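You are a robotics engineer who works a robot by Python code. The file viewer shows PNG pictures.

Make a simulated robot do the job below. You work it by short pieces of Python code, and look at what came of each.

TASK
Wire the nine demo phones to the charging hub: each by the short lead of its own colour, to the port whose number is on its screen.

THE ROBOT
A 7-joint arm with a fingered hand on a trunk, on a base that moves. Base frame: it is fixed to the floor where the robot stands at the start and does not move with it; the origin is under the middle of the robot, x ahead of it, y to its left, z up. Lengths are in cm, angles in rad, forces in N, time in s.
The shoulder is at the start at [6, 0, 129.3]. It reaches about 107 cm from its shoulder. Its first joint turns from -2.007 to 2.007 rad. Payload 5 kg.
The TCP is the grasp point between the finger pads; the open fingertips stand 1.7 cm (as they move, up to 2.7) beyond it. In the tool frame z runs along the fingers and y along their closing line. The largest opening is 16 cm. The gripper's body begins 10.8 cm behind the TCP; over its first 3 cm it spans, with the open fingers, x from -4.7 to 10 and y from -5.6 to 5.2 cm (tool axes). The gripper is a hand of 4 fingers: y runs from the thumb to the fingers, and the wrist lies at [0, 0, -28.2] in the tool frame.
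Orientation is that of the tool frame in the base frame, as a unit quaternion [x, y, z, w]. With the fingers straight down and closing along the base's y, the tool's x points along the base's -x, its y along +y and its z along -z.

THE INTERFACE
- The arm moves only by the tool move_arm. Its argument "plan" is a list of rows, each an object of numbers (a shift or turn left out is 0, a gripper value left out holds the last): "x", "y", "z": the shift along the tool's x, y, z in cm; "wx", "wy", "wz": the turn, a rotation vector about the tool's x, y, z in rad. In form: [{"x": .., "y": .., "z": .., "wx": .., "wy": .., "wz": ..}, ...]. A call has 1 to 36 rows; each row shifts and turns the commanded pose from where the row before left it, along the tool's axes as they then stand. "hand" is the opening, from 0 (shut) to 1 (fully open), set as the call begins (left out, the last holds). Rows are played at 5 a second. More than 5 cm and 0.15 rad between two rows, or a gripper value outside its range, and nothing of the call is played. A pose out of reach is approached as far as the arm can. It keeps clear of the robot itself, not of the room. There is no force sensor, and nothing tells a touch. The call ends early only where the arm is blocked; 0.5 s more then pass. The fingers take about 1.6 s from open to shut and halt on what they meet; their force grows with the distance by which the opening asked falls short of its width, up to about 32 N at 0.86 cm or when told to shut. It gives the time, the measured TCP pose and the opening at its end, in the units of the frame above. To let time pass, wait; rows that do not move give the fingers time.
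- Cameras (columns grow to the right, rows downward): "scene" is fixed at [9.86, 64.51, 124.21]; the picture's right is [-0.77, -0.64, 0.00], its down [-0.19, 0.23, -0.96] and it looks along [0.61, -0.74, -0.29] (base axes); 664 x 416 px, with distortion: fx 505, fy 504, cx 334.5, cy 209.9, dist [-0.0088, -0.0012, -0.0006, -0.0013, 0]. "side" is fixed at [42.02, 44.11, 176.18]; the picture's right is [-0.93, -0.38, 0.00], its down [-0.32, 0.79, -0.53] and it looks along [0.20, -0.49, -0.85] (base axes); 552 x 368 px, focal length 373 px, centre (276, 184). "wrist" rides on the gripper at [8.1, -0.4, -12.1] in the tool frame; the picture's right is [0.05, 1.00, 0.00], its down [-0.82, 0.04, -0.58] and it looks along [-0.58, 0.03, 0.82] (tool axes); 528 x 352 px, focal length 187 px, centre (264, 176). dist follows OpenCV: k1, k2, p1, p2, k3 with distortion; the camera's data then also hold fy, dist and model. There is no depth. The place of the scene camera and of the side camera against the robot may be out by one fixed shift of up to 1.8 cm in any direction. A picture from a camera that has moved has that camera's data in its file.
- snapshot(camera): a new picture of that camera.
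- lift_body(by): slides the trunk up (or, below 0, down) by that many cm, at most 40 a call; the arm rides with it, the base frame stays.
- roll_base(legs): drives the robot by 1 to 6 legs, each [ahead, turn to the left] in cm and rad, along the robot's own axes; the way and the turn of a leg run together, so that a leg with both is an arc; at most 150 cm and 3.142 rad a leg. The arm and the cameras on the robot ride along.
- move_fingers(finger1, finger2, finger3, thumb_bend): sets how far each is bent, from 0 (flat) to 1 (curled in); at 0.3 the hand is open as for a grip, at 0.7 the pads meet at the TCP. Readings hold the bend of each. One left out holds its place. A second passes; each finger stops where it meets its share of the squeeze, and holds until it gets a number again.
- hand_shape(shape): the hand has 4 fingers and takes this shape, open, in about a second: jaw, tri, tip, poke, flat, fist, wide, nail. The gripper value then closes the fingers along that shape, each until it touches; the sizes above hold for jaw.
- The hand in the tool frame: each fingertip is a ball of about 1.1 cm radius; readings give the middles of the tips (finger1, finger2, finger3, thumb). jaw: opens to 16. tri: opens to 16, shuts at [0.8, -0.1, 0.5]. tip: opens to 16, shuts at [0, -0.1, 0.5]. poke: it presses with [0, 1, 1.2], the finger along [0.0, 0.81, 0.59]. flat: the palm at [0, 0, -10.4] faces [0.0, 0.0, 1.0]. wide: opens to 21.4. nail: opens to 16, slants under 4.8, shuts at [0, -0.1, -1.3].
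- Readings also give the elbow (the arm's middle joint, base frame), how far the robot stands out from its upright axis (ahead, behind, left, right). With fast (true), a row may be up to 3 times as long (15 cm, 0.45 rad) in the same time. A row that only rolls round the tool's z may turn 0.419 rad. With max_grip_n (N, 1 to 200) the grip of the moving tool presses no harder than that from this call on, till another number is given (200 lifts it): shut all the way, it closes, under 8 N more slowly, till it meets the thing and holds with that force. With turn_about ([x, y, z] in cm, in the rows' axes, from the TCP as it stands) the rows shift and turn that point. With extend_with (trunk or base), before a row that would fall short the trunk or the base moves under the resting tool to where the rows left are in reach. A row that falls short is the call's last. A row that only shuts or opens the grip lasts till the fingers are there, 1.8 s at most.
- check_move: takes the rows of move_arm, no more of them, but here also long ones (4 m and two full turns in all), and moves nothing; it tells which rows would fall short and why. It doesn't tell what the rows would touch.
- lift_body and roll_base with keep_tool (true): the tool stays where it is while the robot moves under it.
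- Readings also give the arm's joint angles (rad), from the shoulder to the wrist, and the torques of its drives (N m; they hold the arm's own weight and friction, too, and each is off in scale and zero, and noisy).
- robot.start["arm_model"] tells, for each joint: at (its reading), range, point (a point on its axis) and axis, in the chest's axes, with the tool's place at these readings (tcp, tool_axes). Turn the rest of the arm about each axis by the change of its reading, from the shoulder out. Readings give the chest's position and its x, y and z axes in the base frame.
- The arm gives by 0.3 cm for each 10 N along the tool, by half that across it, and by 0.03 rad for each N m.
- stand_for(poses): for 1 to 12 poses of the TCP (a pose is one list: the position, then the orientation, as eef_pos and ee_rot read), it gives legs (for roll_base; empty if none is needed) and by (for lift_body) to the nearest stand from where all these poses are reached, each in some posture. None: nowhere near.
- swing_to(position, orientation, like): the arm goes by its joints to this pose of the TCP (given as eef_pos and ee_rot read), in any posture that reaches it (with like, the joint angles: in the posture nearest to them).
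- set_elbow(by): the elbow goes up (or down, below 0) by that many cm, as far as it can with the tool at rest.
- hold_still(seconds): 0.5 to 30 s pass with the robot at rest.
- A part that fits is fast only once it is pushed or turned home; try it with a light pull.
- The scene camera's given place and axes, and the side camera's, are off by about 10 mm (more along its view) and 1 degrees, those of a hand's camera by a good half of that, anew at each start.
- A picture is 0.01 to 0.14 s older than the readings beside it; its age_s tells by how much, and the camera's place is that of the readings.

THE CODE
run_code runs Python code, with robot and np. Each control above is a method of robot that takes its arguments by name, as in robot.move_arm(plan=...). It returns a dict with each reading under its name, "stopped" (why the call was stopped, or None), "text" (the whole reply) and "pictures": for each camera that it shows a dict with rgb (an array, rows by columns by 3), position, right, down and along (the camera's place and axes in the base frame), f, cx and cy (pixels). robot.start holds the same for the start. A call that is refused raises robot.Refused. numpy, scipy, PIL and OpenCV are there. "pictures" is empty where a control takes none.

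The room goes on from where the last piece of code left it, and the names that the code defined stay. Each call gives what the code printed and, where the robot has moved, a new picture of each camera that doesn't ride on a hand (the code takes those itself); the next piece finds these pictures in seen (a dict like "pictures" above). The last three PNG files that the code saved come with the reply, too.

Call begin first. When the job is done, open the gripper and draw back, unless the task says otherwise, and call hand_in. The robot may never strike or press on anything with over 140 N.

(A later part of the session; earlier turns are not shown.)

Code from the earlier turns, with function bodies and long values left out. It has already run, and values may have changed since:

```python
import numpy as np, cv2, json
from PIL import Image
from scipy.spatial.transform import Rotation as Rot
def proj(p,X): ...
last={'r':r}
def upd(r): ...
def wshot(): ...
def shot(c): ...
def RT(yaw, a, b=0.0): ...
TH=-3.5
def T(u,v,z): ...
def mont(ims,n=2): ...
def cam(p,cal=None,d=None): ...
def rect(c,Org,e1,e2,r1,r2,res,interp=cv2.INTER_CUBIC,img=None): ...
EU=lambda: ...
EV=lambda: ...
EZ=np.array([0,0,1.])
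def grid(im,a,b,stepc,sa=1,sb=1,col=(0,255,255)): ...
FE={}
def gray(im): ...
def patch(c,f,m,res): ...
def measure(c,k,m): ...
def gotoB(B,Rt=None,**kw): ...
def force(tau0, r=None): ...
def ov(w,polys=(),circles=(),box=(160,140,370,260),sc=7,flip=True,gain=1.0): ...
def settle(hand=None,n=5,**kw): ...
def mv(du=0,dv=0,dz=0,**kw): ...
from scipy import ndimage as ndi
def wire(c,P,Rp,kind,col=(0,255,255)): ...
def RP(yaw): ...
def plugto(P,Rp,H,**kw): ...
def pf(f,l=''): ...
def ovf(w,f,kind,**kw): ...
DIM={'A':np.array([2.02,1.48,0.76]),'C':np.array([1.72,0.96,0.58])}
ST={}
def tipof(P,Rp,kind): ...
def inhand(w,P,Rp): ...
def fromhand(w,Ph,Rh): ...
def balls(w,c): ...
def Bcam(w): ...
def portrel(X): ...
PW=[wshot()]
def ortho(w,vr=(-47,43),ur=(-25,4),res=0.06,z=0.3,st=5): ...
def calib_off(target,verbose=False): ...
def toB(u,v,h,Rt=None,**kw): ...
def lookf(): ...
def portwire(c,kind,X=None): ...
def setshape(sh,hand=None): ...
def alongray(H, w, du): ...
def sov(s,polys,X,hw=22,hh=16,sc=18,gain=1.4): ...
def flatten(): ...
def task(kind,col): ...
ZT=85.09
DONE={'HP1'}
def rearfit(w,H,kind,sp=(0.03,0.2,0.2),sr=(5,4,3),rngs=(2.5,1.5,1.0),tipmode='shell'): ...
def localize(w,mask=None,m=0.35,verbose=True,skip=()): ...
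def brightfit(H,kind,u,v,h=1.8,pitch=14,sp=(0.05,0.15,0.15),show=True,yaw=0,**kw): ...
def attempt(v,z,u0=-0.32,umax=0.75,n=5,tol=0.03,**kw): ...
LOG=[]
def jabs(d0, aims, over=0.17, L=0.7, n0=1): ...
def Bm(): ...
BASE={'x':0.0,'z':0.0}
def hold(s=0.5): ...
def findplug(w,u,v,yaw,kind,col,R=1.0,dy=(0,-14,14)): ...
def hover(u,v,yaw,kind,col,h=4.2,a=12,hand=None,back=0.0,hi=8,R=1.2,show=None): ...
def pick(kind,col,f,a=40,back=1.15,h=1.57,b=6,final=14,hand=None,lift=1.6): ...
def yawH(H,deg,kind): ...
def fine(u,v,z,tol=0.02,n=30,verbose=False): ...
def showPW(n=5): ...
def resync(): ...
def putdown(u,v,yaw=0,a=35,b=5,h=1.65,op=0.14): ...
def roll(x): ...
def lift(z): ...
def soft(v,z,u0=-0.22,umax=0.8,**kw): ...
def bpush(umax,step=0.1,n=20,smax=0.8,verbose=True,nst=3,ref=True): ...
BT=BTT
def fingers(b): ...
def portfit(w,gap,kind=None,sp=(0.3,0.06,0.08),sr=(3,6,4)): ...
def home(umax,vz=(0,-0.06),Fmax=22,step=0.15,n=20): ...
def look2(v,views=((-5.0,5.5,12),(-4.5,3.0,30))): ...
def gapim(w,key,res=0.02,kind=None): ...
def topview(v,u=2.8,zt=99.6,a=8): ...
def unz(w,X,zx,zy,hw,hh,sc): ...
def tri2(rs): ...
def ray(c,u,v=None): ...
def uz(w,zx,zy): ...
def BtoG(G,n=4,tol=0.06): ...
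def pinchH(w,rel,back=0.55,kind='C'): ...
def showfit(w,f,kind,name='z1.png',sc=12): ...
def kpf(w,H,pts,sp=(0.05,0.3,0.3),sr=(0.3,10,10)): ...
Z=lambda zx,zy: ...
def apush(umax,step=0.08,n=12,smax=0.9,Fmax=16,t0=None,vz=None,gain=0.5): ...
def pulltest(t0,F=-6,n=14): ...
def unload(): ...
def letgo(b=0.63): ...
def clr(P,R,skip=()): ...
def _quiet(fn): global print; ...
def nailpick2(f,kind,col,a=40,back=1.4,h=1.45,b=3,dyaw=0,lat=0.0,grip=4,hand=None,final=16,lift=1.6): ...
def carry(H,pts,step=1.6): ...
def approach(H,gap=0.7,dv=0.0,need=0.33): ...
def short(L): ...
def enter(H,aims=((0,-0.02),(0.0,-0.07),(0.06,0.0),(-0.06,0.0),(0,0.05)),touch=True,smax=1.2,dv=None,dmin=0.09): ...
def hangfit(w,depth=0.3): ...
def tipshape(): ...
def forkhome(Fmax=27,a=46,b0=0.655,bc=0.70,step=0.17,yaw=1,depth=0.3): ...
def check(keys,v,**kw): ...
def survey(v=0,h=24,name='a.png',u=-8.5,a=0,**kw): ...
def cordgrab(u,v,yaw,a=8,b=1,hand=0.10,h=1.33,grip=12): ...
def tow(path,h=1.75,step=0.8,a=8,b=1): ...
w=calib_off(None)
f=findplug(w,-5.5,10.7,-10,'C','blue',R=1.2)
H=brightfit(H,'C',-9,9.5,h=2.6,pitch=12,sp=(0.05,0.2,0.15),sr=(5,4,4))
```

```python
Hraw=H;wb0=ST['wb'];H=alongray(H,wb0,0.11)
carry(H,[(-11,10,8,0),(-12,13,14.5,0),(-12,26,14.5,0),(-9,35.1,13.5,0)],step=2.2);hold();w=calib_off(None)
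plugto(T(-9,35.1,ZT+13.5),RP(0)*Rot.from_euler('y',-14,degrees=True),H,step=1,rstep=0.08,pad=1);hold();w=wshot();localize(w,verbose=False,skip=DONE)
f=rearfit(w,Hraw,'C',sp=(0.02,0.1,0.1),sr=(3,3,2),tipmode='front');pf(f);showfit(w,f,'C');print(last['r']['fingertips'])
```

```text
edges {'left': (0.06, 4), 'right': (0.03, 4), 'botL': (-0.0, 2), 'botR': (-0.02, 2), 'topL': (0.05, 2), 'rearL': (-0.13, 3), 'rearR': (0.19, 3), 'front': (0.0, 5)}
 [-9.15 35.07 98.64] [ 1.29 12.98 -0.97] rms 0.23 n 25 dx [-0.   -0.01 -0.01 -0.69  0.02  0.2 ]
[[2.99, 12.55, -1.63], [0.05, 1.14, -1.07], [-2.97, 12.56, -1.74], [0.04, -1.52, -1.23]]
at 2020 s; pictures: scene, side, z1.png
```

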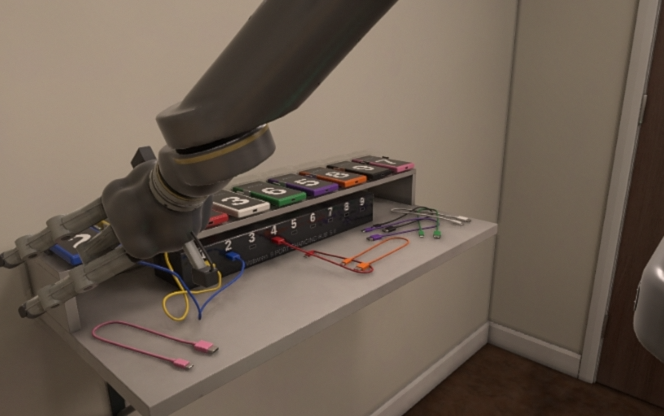

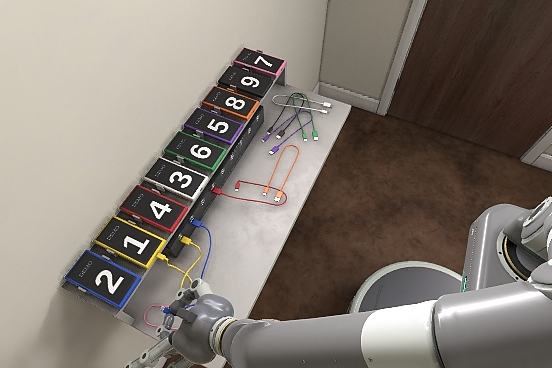

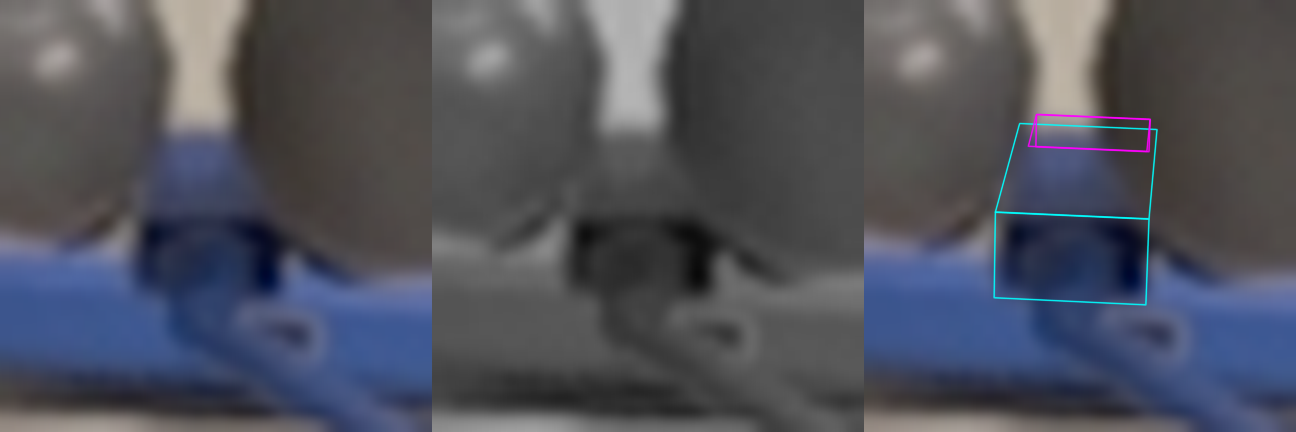

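```python
H=alongray(inhand(w,f[0],f[1]),w,0.11);ST['wb']=w;carry(H,[(-7,35.1,10.8,0)]);approach(H,dv=-1.2);w=ST['w'];localize(w,skip=ST['skip'])
c=cam(w);im=w['rgb'].copy()
for k in w['ob']: cv2.circle(im,tuple(np.int32(proj(c,FE[k]['X']))),7,(0,255,0),1)
Image.fromarray(im[::-1,::-1]).resize((1056,704)).save('a.png')
```

```text
tool b,a,yaw [ 0.  37.9 -0. ] pitch 0 {}
  at [-0.81 -1.02 -0.08] 3 [ 0.9 -0.8 -0.2]
loc ['H1', 'H2', 'Pred'] rms 0.08 d [-0.14 -0.03  0.02] [ 0.05 -0.02 -0.05]
at 2023 s; pictures: scene, side, a.png
```

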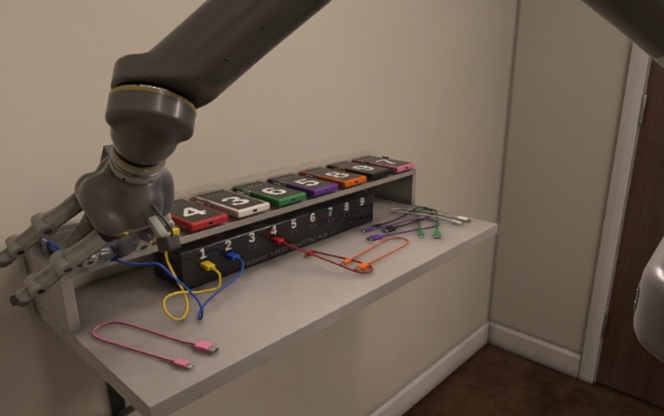

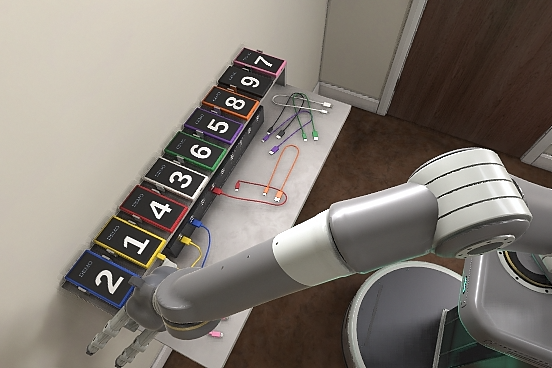

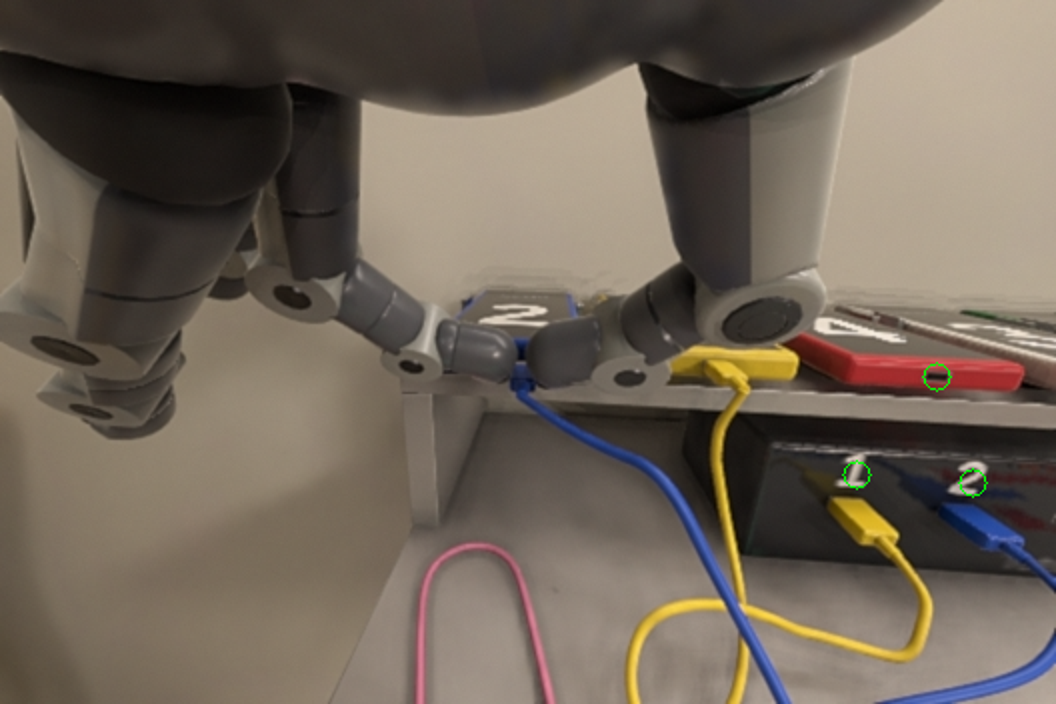

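```python
def addfeat(w,name,v,z,hw,u=1.6):
    f_=dict(X=T(u,v,z),pl='f',hw=hw);f_['tm']=gray(patch(cam(w),f_,0,0.03));FE[name]=f_;return f_['tm']
mv(-0.3,1.6,2.0,step=1,pad=1);hold();w=wshot();localize(w,skip=tuple(DONE));c=cam(w)
im,a_,b_=rect(c,T(1.6,0,0),-EV(),-EZ,(-42,-22),(-97.5,-84),0.02)
Image.fromarray(grid(im,a_,b_,1,-1,-1,(0,160,160))).save('a.png');wref=w
```

```text
loc ['H1', 'H2', 'Dyellow*0.4', 'Pred', 'Dred'] rms 0.12 d [-0.08 -0.03 -0.02] [0.02 0.03 0.03]
at 2025 s; pictures: scene, side, a.png
```

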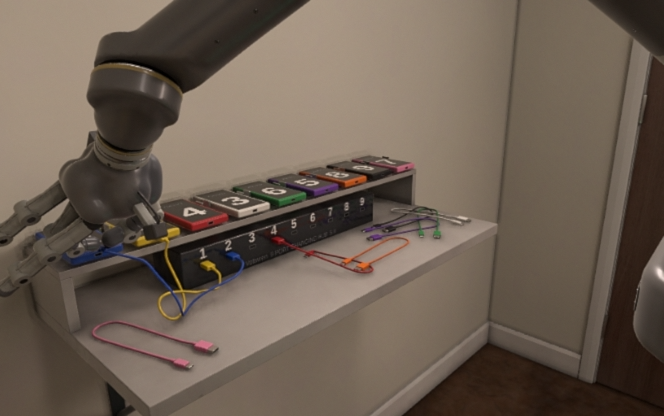

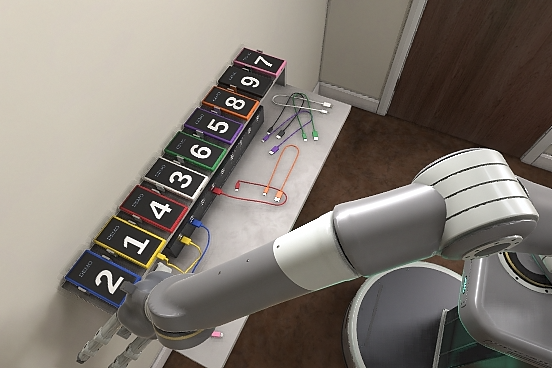

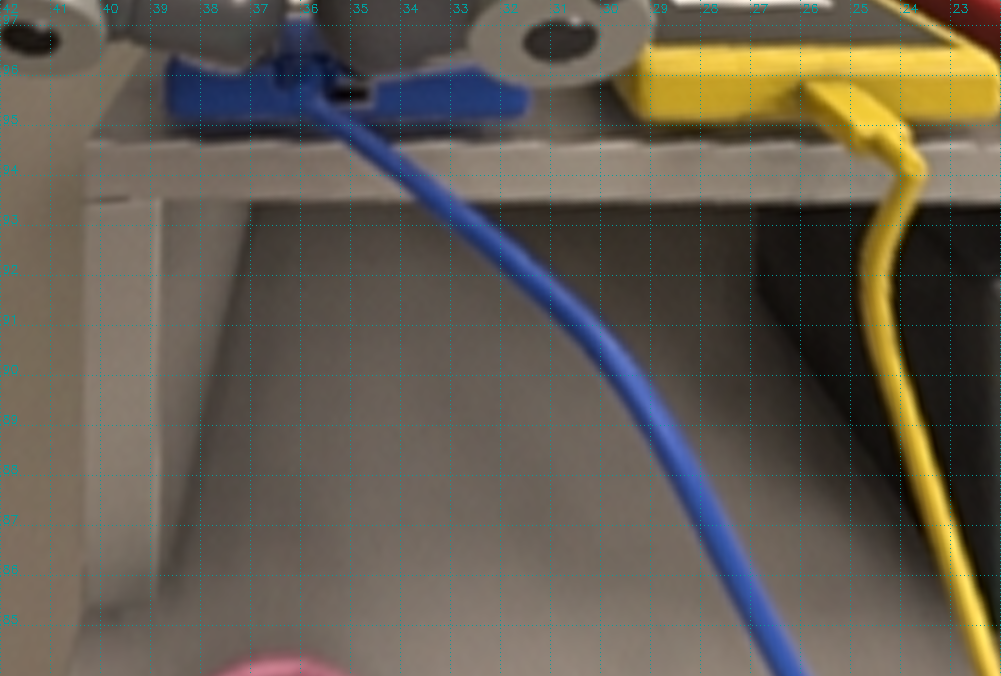

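```python
mv(0,-1.3,0.7,step=1,pad=1);hold();w=wshot();localize(w,skip=tuple(DONE));c=cam(w);wref=w
o=measure(c,'Pblue',0.3);print('port residual px',o[0]-proj(c,FE['Pblue']['X']),o[1])
tms=[addfeat(w,'Lc',38.8,93.45,(0.6,0.55)),addfeat(w,'Lf',39.3,85.75,(0.9,0.7)),addfeat(w,'Lo',40.0,93.5,(0.6,0.55))]
mv(0.3,0.75,-2.65,step=0.8,pad=1);hold();w,e=lookf();localize(w,skip=ST['skip']);print(e)
for k in('Lc','Lf','Lo'):
    o=measure(cam(w),k,0.3);print(k,None if o is None else ((o[0]-proj(cam(w),FE[k]['X'])).round(2),round(o[1],2)))
im,a_,b_=rect(cam(w),T(1.6,0,0),-EV(),-EZ,(-42,-30),(-97.5,-84),0.03);im0,_,_=rect(c,T(1.6,0,0),-EV(),-EZ,(-42,-30),(-97.5,-84),0.03)
Image.fromarray(np.hstack([grid(im0,a_,b_,1,-1,-1,(0,160,160)),grid(im,a_,b_,1,-1,-1,(0,160,160))])).save('a.png')
```

```text
loc ['H1', 'H2', 'Pred', 'Dred'] rms 0.06 d [ 0.01 -0.03  0.05] [ 0.02 -0.02 -0.03]
port residual px [-0.22  0.21] 0.7068531513214111
loc ['H1', 'H2', 'Pred', 'Lf'] rms 0.10 d [-0.11 -0.12  0.02] [ 0.02 -0.02 -0.07]
[-0.66  0.03  0.14]
Lc (array([0.05, 0.3 ]), 0.63)
Lf (array([0.03, 0.01]), 0.96)
Lo None
at 2028 s; pictures: scene, side, a.png
```

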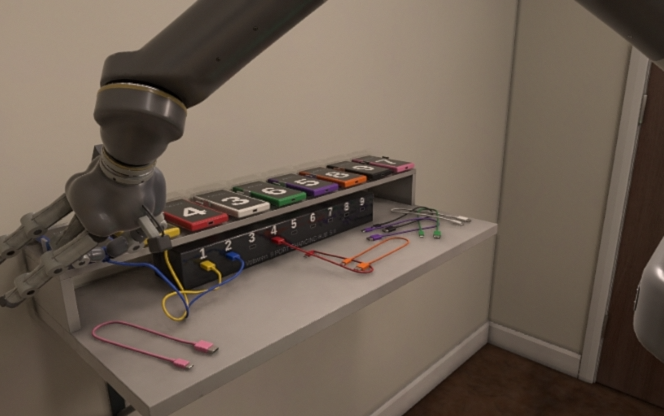

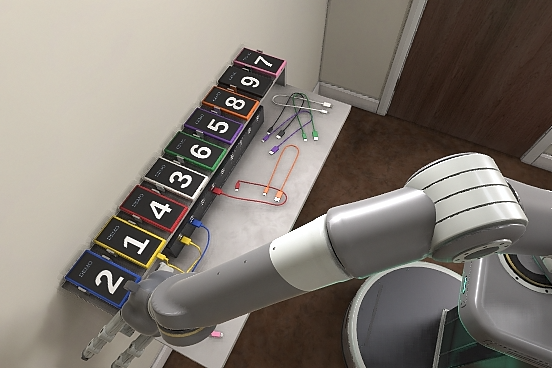

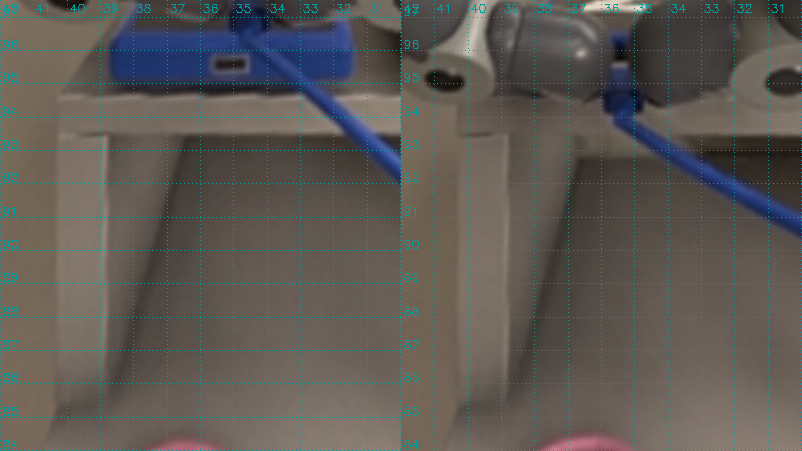

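```python
del FE['Lc'],FE['Lo']
print(enter(H,smax=1.2),BASE)
```

```text
tool b,a,yaw [ 0.  37.9 -0. ] pitch 0 {}
  at [-0.77 -0.99  0.  ] 4 [ 0.9 -0.9 -0. ]
  fine Mm [-0.35 -1.3  -0.01]
  flat stall -0.32 -0.32 | v,z -1.27 0.00 -> -1.24 0.04 | slip -0.1 -0.7
  fine Mr [-0.32 -0.03 -0.03]
  port stall -0.23 0.02 0.06 -0.01 0.00 | v,z -0.03 0.01 -> 0.04 0.03 | slip 0.5 -1.1
  fine r [-0.3  -0.02 -0.05]
  port slip -0.26 -0.13 -0.08 | v,z -0.01 -0.02 -> 0.01 0.02 | slip 0.3 -1.9
slip {'x': np.float64(0.055928333741069175), 'z': np.float64(0.009475993401593996)}
at 2044 s; pictures: scene, side, a.png
```

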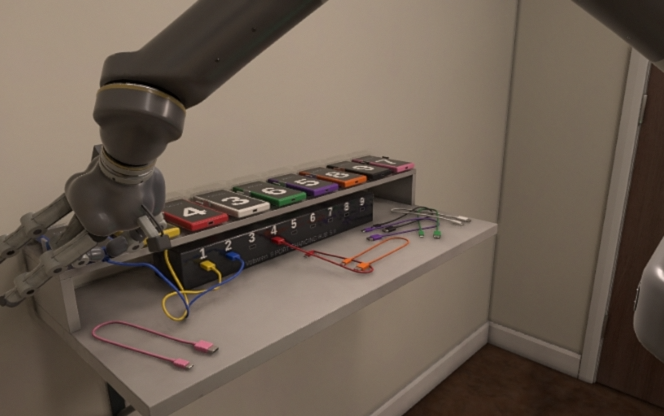

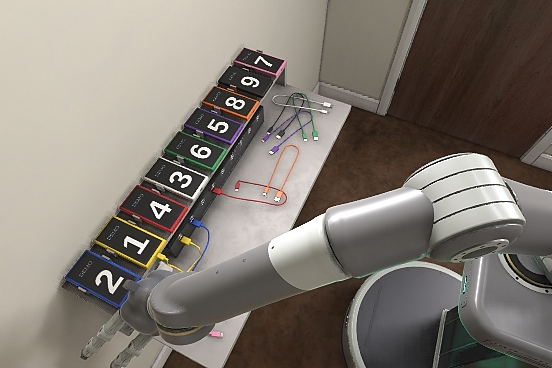

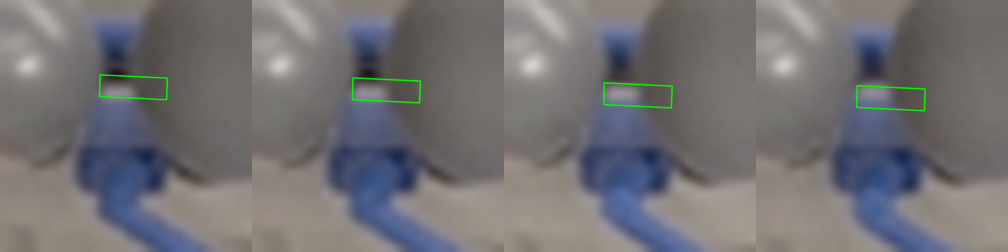

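```python
H=ST['H']
for x in PW:
    localize(x,skip=ST['skip']);print('    ',portrel(tipof(*fromhand(x,*H),'C')).round(2),portrel(x['tcp']+x['R'].apply(H[0]+H[1].apply([1.56,0,0]))).round(2),[(k,None if (o:=measure(cam(x),k,0.3)) is None else round(o[1],2)) for k in('Lf',)])
x=PW[-1];s=shot('scene');P,Rq=fromhand(x,*H)
Image.fromarray(np.hstack([ov(PW[0],wire(cam(PW[0]),*fromhand(PW[0],*H),'C')+portwire(cam(PW[0]),'C'),box=(250,152,280,184),sc=16,gain=1.8),ov(x,[],box=(250,152,280,184),sc=16,gain=1.8),sov(s,lambda c:wire(c,P,Rq,'C'),P,hh=16,hw=18,sc=16)])).save('a.png')
```

```text
loc ['H1', 'H2', 'Pred', 'Lf'] rms 0.08 d [ 0.02 -0.14  0.11] [ 0.02 -0.06 -0.07]
     [-0.3  -0.02 -0.05] [-0.39  0.11 -0.04] [('Lf', 0.97)]
loc ['H1', 'H2', 'Pred', 'Lf'] rms 0.06 d [ 0.   -0.02  0.01] [ 0.09 -0.03 -0.06]
     [-0.26 -0.01 -0.02] [-0.22  0.05 -0.03] [('Lf', 0.96)]
loc ['H1', 'H2', 'Pred', 'Lf'] rms 0.10 d [-0.18 -0.07  0.08] [ 0.16 -0.07 -0.15]
     [-0.13 -0.    0.  ] [-0.05  0.08 -0.02] [('Lf', 0.96)]
loc ['H1', 'H2', 'Pred', 'Lf'] rms 0.11 d [-0.18 -0.07  0.1 ] [ 0.17 -0.08 -0.13]
     [-0.08  0.01  0.02] [-0.    0.09 -0.03] [('Lf', 0.96)]
at 2044 s; pictures: a.png
```

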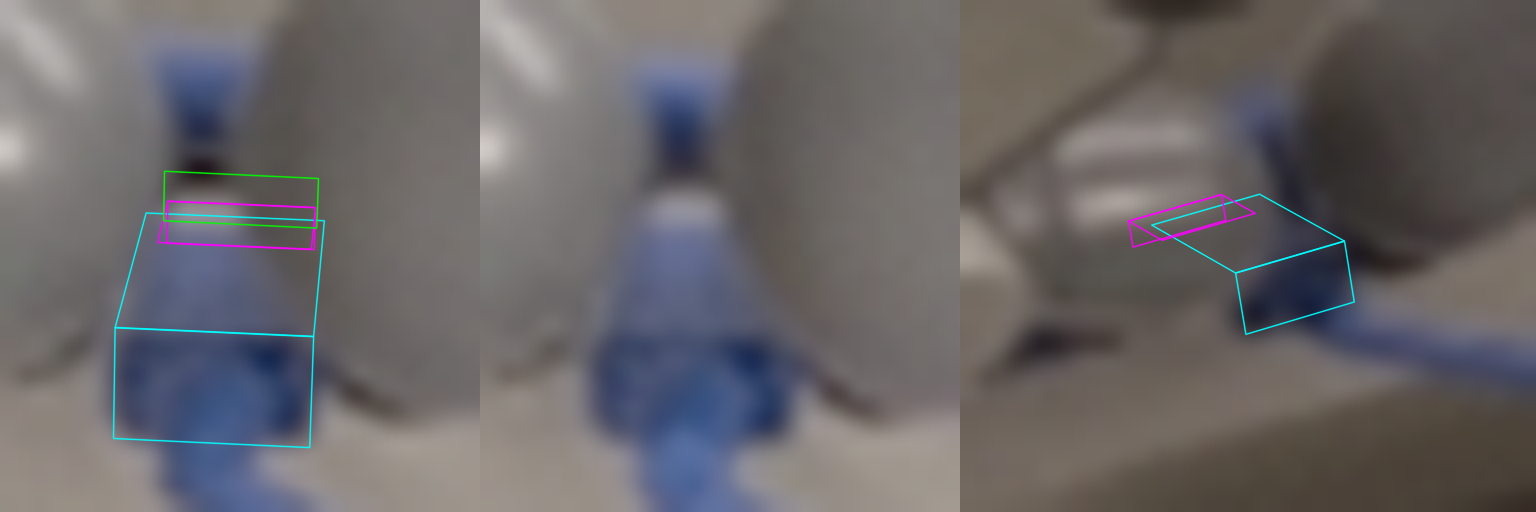

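```python
def tries(aims,smax=9,dmin=0.1):
    for v,z in aims:
        if not fine(-0.27,v,z,tol=0.025): return 'nofine'
        why,L=bpush(0.55,smax=smax,verbose=False,nst=3);print('  port',why,short(L));LOG.append((ST['key'],v,z,why,L[-1].round(2).tolist()))
        if why=='slip': showPW(6);return 'slip'
        if L[-2:,0].mean()>dmin: showPW(6);return 'in'
        wl=ST['w'];roll(-0.6)
    showPW(6);return 'no'
roll(-0.4);print(tries([(0,-0.07),(0.07,-0.07),(-0.07,-0.07)]),BASE)
```

```text
fine rllm [-0.35  0.01 -0.07]
  port stall -0.21 -0.16 -0.08 -0.02 -0.00 0.01 0.01 | v,z -0.01 -0.08 -> 0.06 -0.02 | slip 0.5 -0.8
  fine rml [-0.3   0.03 -0.05]
  port stall -0.21 -0.15 -0.08 -0.02 0.00 0.01 0.00 | v,z 0.04 -0.05 -> 0.16 -0.06 | slip -0.0 -0.5
  fine rmmmr [-0.26 -0.11 -0.07]
  port stall -0.18 -0.08 -0.04 0.01 0.06 0.07 0.09 0.11 0.09 | v,z -0.10 -0.02 -> -0.04 -0.04 | slip -0.2 -2.6
in {'x': np.float64(1.6507892180109536), 'z': np.float64(-0.10448155959020428)}
at 2070 s; pictures: scene, side, a.png
```

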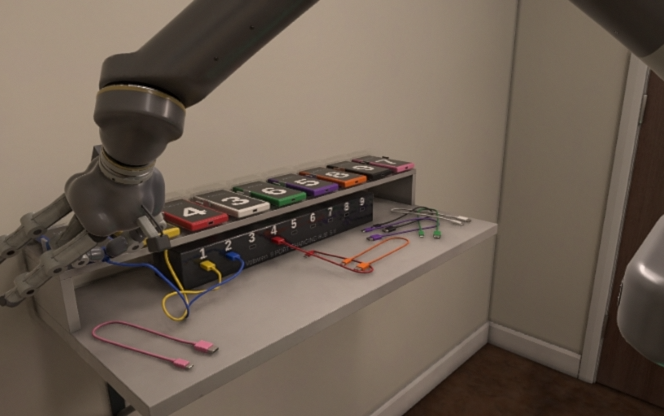

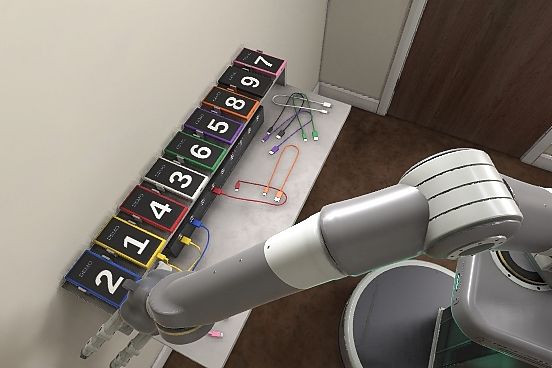

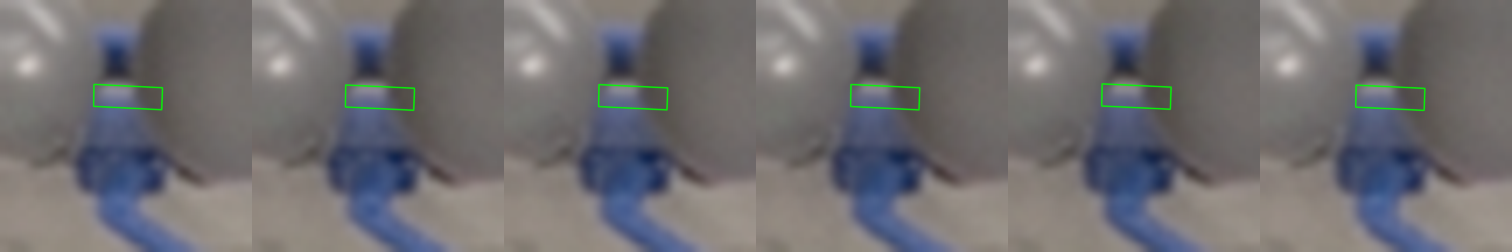

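```python
def plugchan(w,col): return (w['rgb']@np.array([.3,.59,.11]))/255.
def setref2(w):
    P,Rq=fromhand(w,*ST['H']);c=cam(w);L,W,Hh=DIM[ST['kind']]/2;pr=lambda *a:proj(c,P+Rq.apply(a));(b1,_),(b2,_)=balls(w,c)
    fr=pr(L-0.1,0,Hh);gx=(b1[0]*0.55+b2[0]*0.45)
    def win(x,y,hx,hy): 
        X,Y=np.meshgrid(x+np.arange(-hx,hx+.01,1.0),y+np.arange(-hy,hy+.01,0.5));return np.stack([Y.ravel()-0.5,X.ravel()-0.5])
    def winx(x,y): 
        X,Y=np.meshgrid(x+np.arange(-3,3.01,0.5),y+np.arange(-1,1.01,1));return np.stack([Y.ravel()-0.5,X.ravel()-0.5])
    m=pr(-L,0,0.05);l,r=pr(-L,W,-0.05),pr(-L,-W,-0.05);k=c['f']/((P-c['position'])@c['along'])*1.05
    Ws=[(win(gx,fr[1]-0.5,1,3),0),(win(m[0],m[1]+0.5,int(W*k)-1,Hh*k+1.0),0),(np.hstack([winx(*l),winx(*r)]),1)]
    im=plugchan(w,ST['col']);ST['ref2']=[(q,ax,ndi.map_coordinates(im,q,order=3)) for q,ax in Ws]
setref2(ST['w']);why,L=apush(0.36,step=0.07,n=9,smax=0.7,Fmax=6.5,vz=(-0.05,-0.04),gain=0.4);showPW(7)
```

```text
far [0.08 -0.01 -0.03|-0.0 -0.1|-3 -1 0] [0.11 -0.05 -0.07|0.1 -0.0|1 1 -1] [0.09 0.06 -0.05|-0.2 -0.1|2 0 -1] [0.16 0.08 -0.06|-0.3 0.0|3 -1 -0] [0.16 0.08 -0.07|-0.3 0.1|4 -2 0] [0.25 -0.05 -0.00|-1.0 0.2|2 -1 -1] [0.37 -0.12 -0.01|-1.0 -0.1|1 -1 -0]
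at 2073 s; pictures: scene, side, a.png
```

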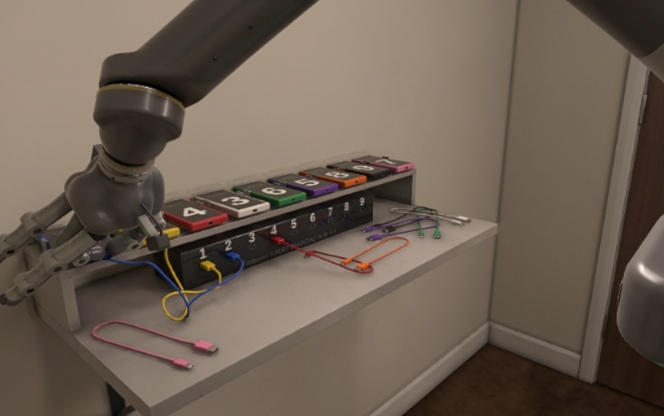

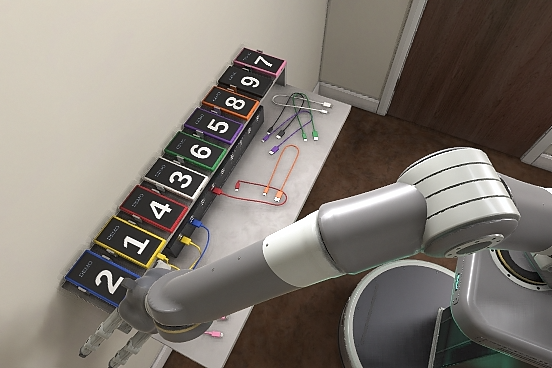

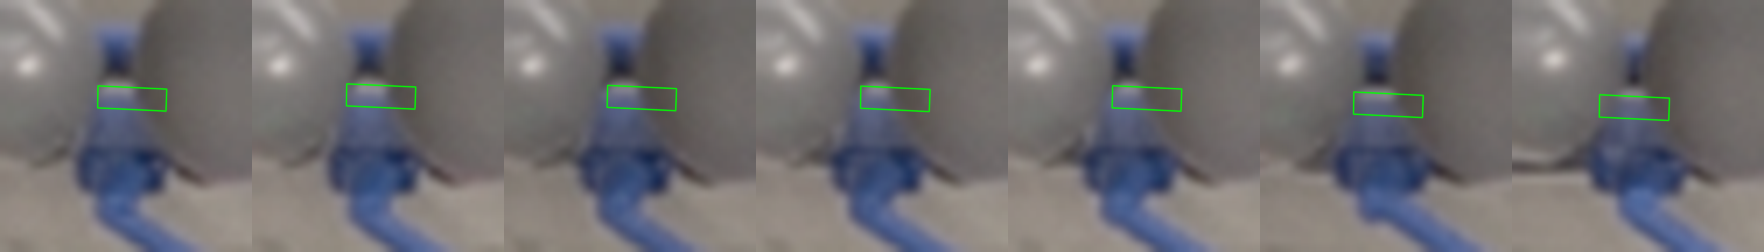

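```python
w,e=lookf();print(e,ST['nloc'],w['ob']);print(np.array(last['r']['fingertips']));print(force(ST['t0']))
print(portrel(Bcam(w)))
Image.fromarray(mont([ov(w,[],box=(240,140,292,192),sc=10,gain=1.7),ov(w,portwire(cam(w),'C')+wire(cam(w),*ST['f'][:2],'C'),box=(240,140,292,192),sc=10,gain=1.7)],2)).save('a.png')
```

```text
[ 0.48 -0.17 -0.06] 3 ['H1', 'Pred', 'Lf']
[[ 2.99 12.55 -1.63]
 [-0.01  0.93 -1.22]
 [-2.97 12.56 -1.74]
 [ 0.04 -1.52 -1.23]]
[ 1.41 -1.24 -0.17]
[-2.32 -0.28  1.37]
at 2073 s; pictures: a.png
```

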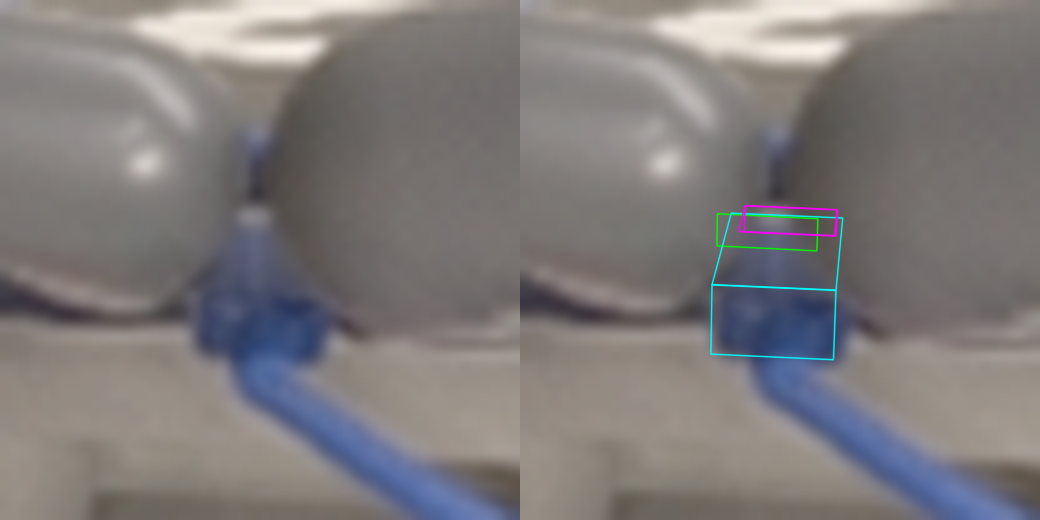

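```python
w0=wshot();unload();w1=wshot();r=settle(0.075);w2=wshot();print(r['fingertips'])
for x in (w0,w1,w2): localize(x,skip=ST['skip'],verbose=False)
Image.fromarray(mont([ov(x,portwire(cam(x),'C'),box=(240,140,292,192),sc=8,gain=1.7) for x in (w0,w1,w2)],3)).save('a.png')
```

```text
[[3.01, 12.5, -1.5], [-0.01, 1.64, -1.12], [-3.0, 12.46, -1.44], [-0.02, -1.93, -1.33]]
at 2077 s; pictures: scene, side, a.png
```

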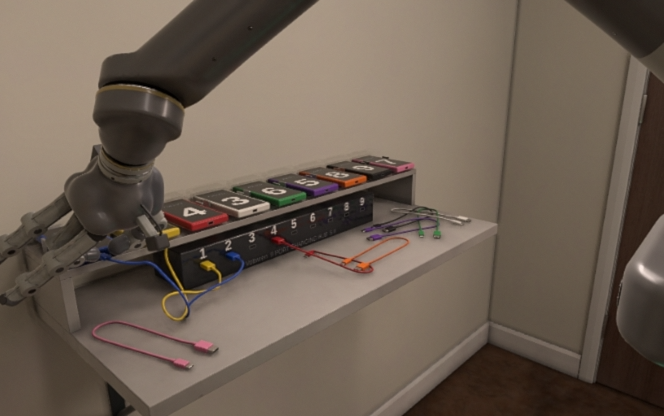

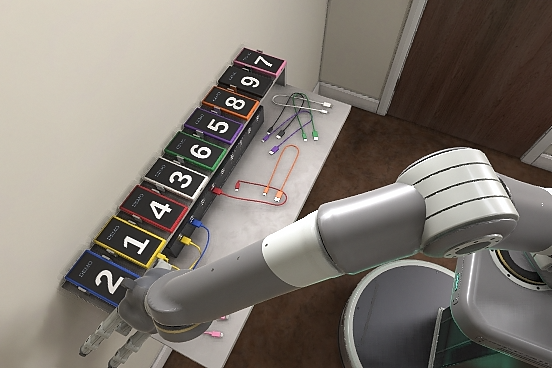

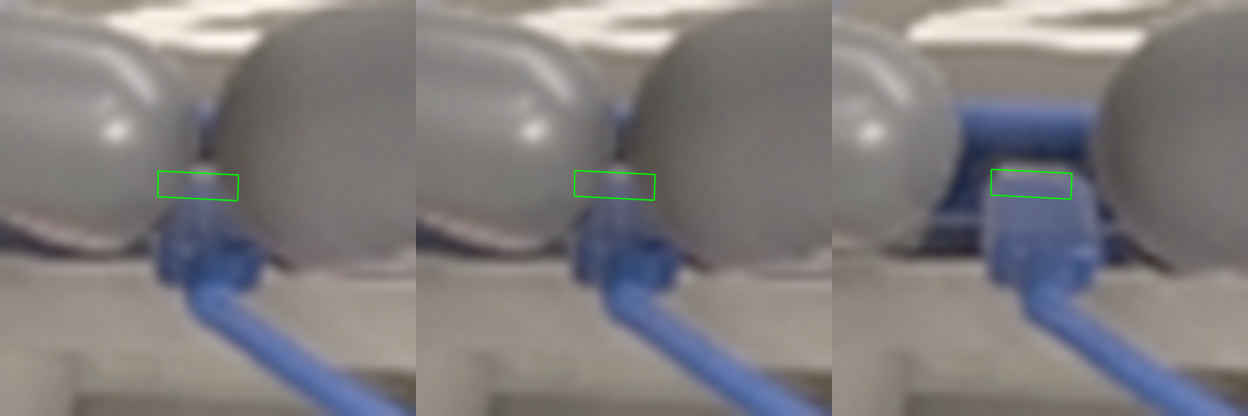

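```python
mv(-0.3,0,1.2,check=False,step=0.6);mv(-2,0,1.5,step=1.2)
roll(-BASE['x'])
upd(robot.move_arm(plan=[{}],max_grip_n=200));fingers(0.64);tipshape()
R_=RT(TH+1,38,4);print(clr(ST['port']+(-2.0)*EU()-R_.apply(BT),R_))
gotoB(ST['port']+(-3.6)*EU()+1.9*EZ,R_,step=1.5,pad=1);hold();w=calib_off(None);print(localize(w,skip=ST['skip']))
for d_ in (0.2,0.35,0.5): P,Rq,re=hangfit(w,d_)
P,Rq,re=hangfit(w,0.35)
c=cam(w);u_,v_=np.int32(proj(c,P));bx=(u_-22,v_-22,u_+22,v_+22)
Image.fromarray(mont([ov(w,[],box=bx,sc=11,gain=1.7),ov(w,portwire(c,'C')+wire(c,P,Rq,'C'),box=bx,sc=11,gain=1.7)],2)).save('a.png')
```

```text
{'shelf/thumb': 1.27, 'phones/thumb': 0.81}
loc ['H1', 'Dblue*0.9', 'H2', 'Pred', 'Dred', 'Lf'] rms 0.10 d [0.01 0.   0.04] [-0.01 -0.    0.01]
6
  hang yaw 7 pitch 1 rear [-2.24 -0.3  -0.04] score 0.163
  hang yaw 7 pitch 3 rear [-2.09 -0.3  -0.13] score 0.159
  hang yaw 7 pitch 6 rear [-1.93 -0.3  -0.26] score 0.153
  hang yaw 7 pitch 3 rear [-2.09 -0.3  -0.13] score 0.159
at 2083 s; pictures: scene, side, a.png
```

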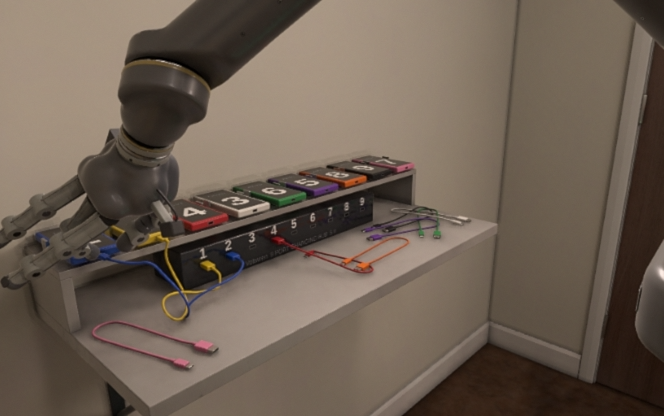

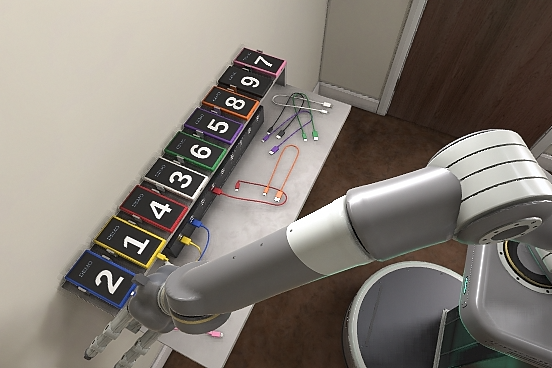

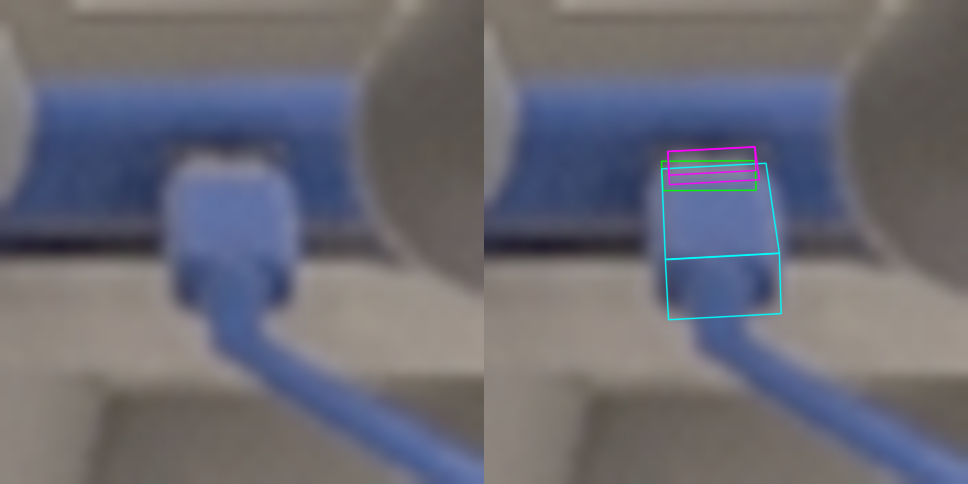

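```python
setshape('tip',0.14);flatten();print(last['r']['fingertips'])
def Bto(t,tol=0.08,n=5):
    hold();w=wshot();localize(w,skip=ST['skip'],verbose=False)
    for i in range(n):
        d=np.array(t)-portrel(Bcam(w))
        if np.abs(d[1:]).max()<tol and abs(d[0])<0.12: break
        mv(*(d*(1 if np.abs(d).max()>0.25 else 0.7)),step=0.8,pad=1,check=False);w=wshot();k=localize(w,skip=ST['skip'],verbose=False)
    print('  B',portrel(Bcam(w)).round(2),w.get('ob'));return w
w=Bto((-2.3,-0.25,1.2),tol=0.2);w0=w
w=Bto((-1.95,-0.25,-0.08))
Image.fromarray(mont([ov(x,portwire(cam(x),'C'),box=(236,140,296,200),sc=8,gain=1.7) for x in (w0,w)],2)).save('a.png')
```

```text
idle [3.02, 12.5, -1.56] [-3.02, 12.59, -1.62]
[[3.02, 12.5, -1.56], [0.0, 2.25, 0.56], [-3.02, 12.59, -1.62], [-0.01, -2.39, 0.44]]
  B [-2.3  -0.24  1.14] ['H1', 'Dblue', 'H2', 'Pred', 'Dred', 'Lf']
  B [-1.98 -0.3  -0.12] ['H1', 'Dblue', 'Pred', 'Lf']
at 2095 s; pictures: scene, side, a.png
```

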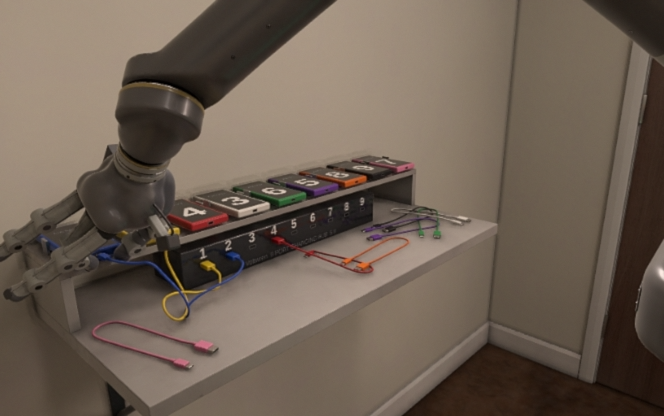

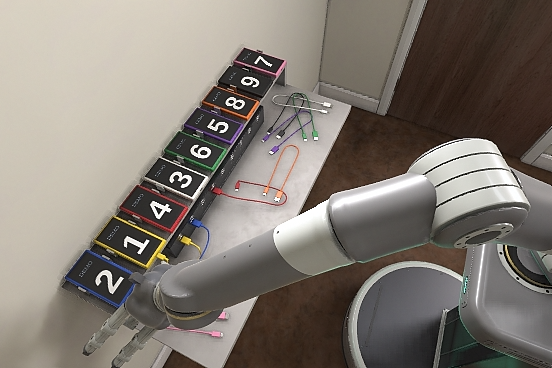

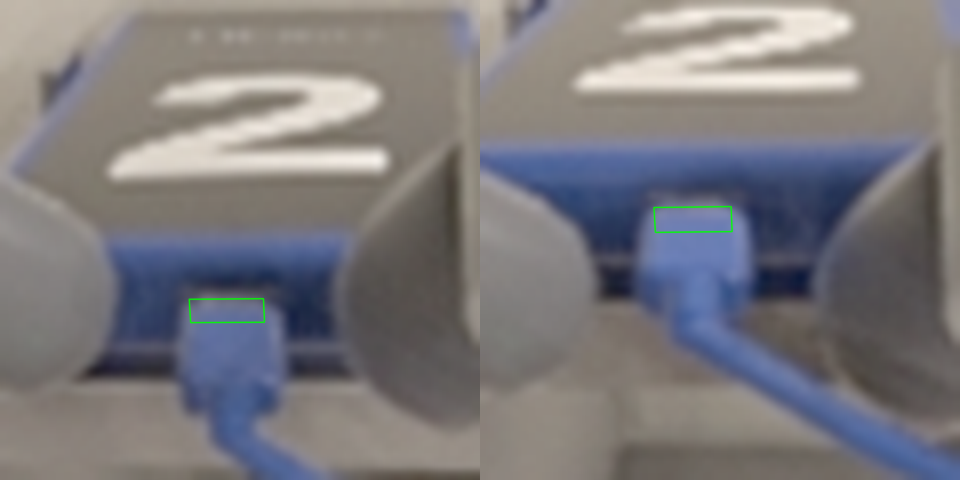

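```python
w=Bto((-1.93,-0.19,-0.08),tol=0.06)
r=settle(0.0,max_grip_n=5,n=8);w1=wshot();print(r['fingertips'])
r=settle(0.0,max_grip_n=28);flatten();w2=wshot();print(last['r']['fingertips'])
for x in (w1,w2): localize(x,skip=ST['skip'],verbose=False);print(portrel(Bcam(x)).round(2))
Image.fromarray(mont([ov(x,portwire(cam(x),'C'),box=(240,144,290,194),sc=8,gain=1.7) for x in (w,w1,w2)],3)).save('a.png')
```

```text
B [-1.93 -0.21 -0.1 ] ['H1', 'Dblue', 'Pred', 'Lf']
[[3.06, 10.8, -0.02], [0.03, 1.27, 0.61], [-3.03, 9.95, 0.22], [0.05, -1.71, 0.4]]
  idle [2.95, 12.0, -1.0] [-3.05, 12.46, -1.59]
[[2.95, 12.0, -1.0], [0.03, 1.27, 0.61], [-3.05, 12.46, -1.59], [-0.04, -1.28, 0.32]]
[-1.92 -0.33 -0.11]
[-1.95 -0.09 -0.07]
at 2105 s; pictures: scene, side, a.png
```

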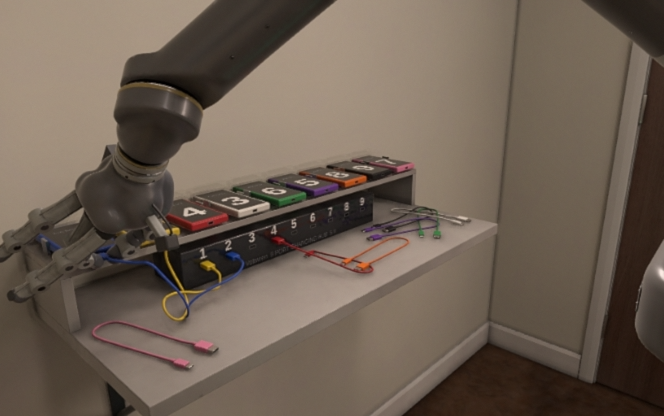

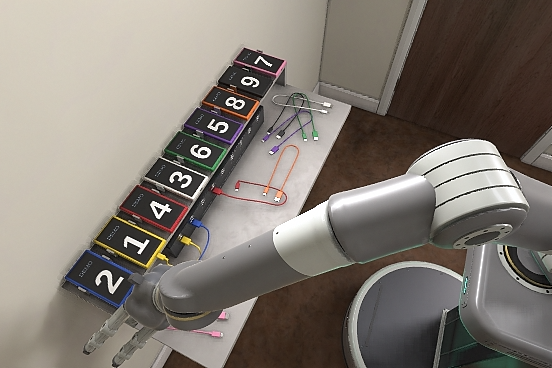

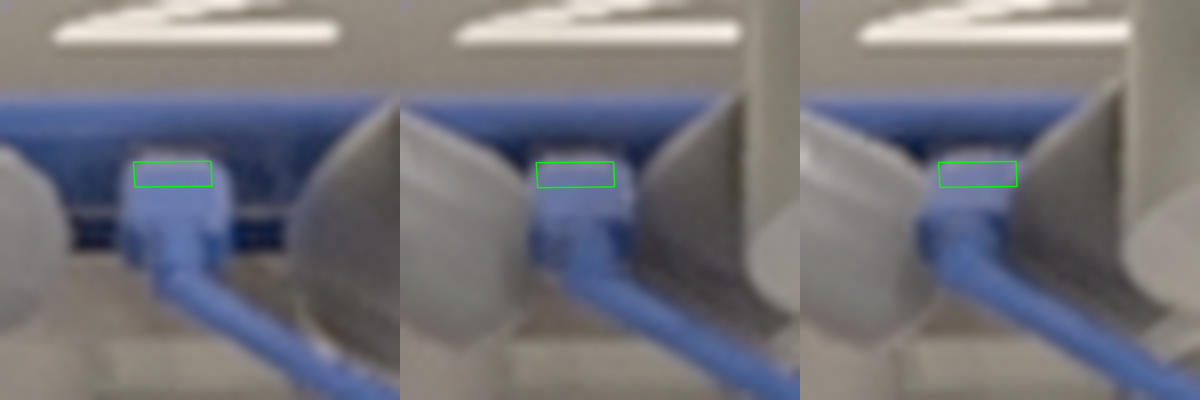

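```python
why,L=home(-1.3,vz=(0,-0.04),Fmax=20,step=0.12)
```

```text
far [-1.94 -0.09 -0.07|1 1 -1|2.55] [-1.92 -0.06 -0.12|5 2 -0|2.55] [-1.92 -0.04 -0.08|8 3 -1|2.55] [-1.92 -0.04 -0.06|9 3 -0|2.55] [-1.78 -0.00 -0.06|10 4 0|2.55] [-1.76 0.01 -0.06|12 4 0|2.55] [-1.73 0.04 -0.07|13 5 1|2.55] [-1.61 0.09 -0.09|16 5 -0|2.55] [-1.60 0.09 -0.08|16 5 0|2.55] [-1.53 0.08 -0.11|15 4 2|2.55] [-1.28 0.12 -0.11|15 5 3|2.55]
at 2109 s; pictures: scene, side, a.png
```

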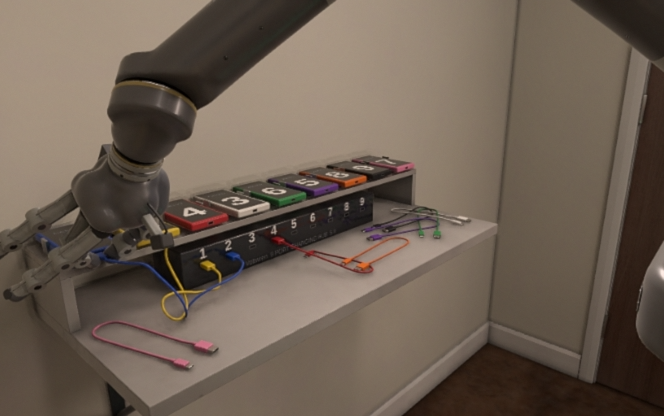

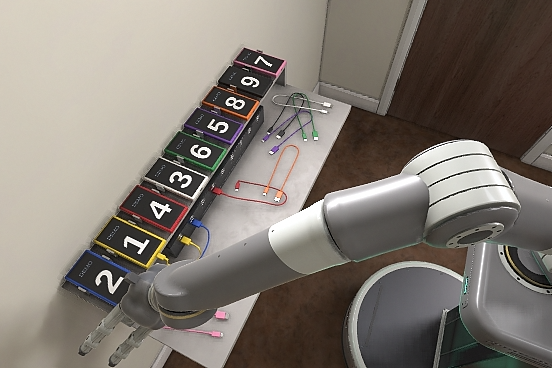

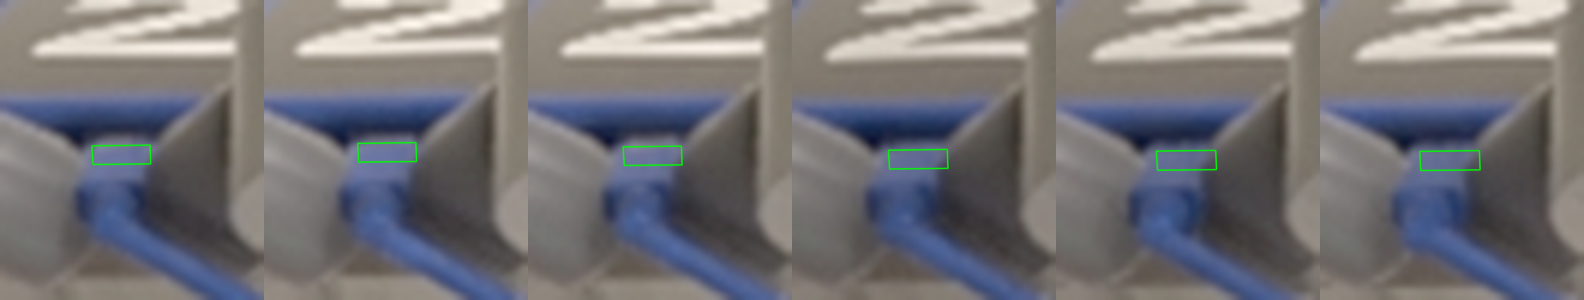

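```python
letgo();roll(-BASE['x']);w=check(['Pblue','Pyellow'],32.5);print(w.get('ob'))
Image.fromarray(ov(w,[],box=(190,150,340,250),sc=6,gain=1.4)).save('a.png')
```

```text
['Dred']
at 2119 s; pictures: scene, side, z1.png, a.png
```

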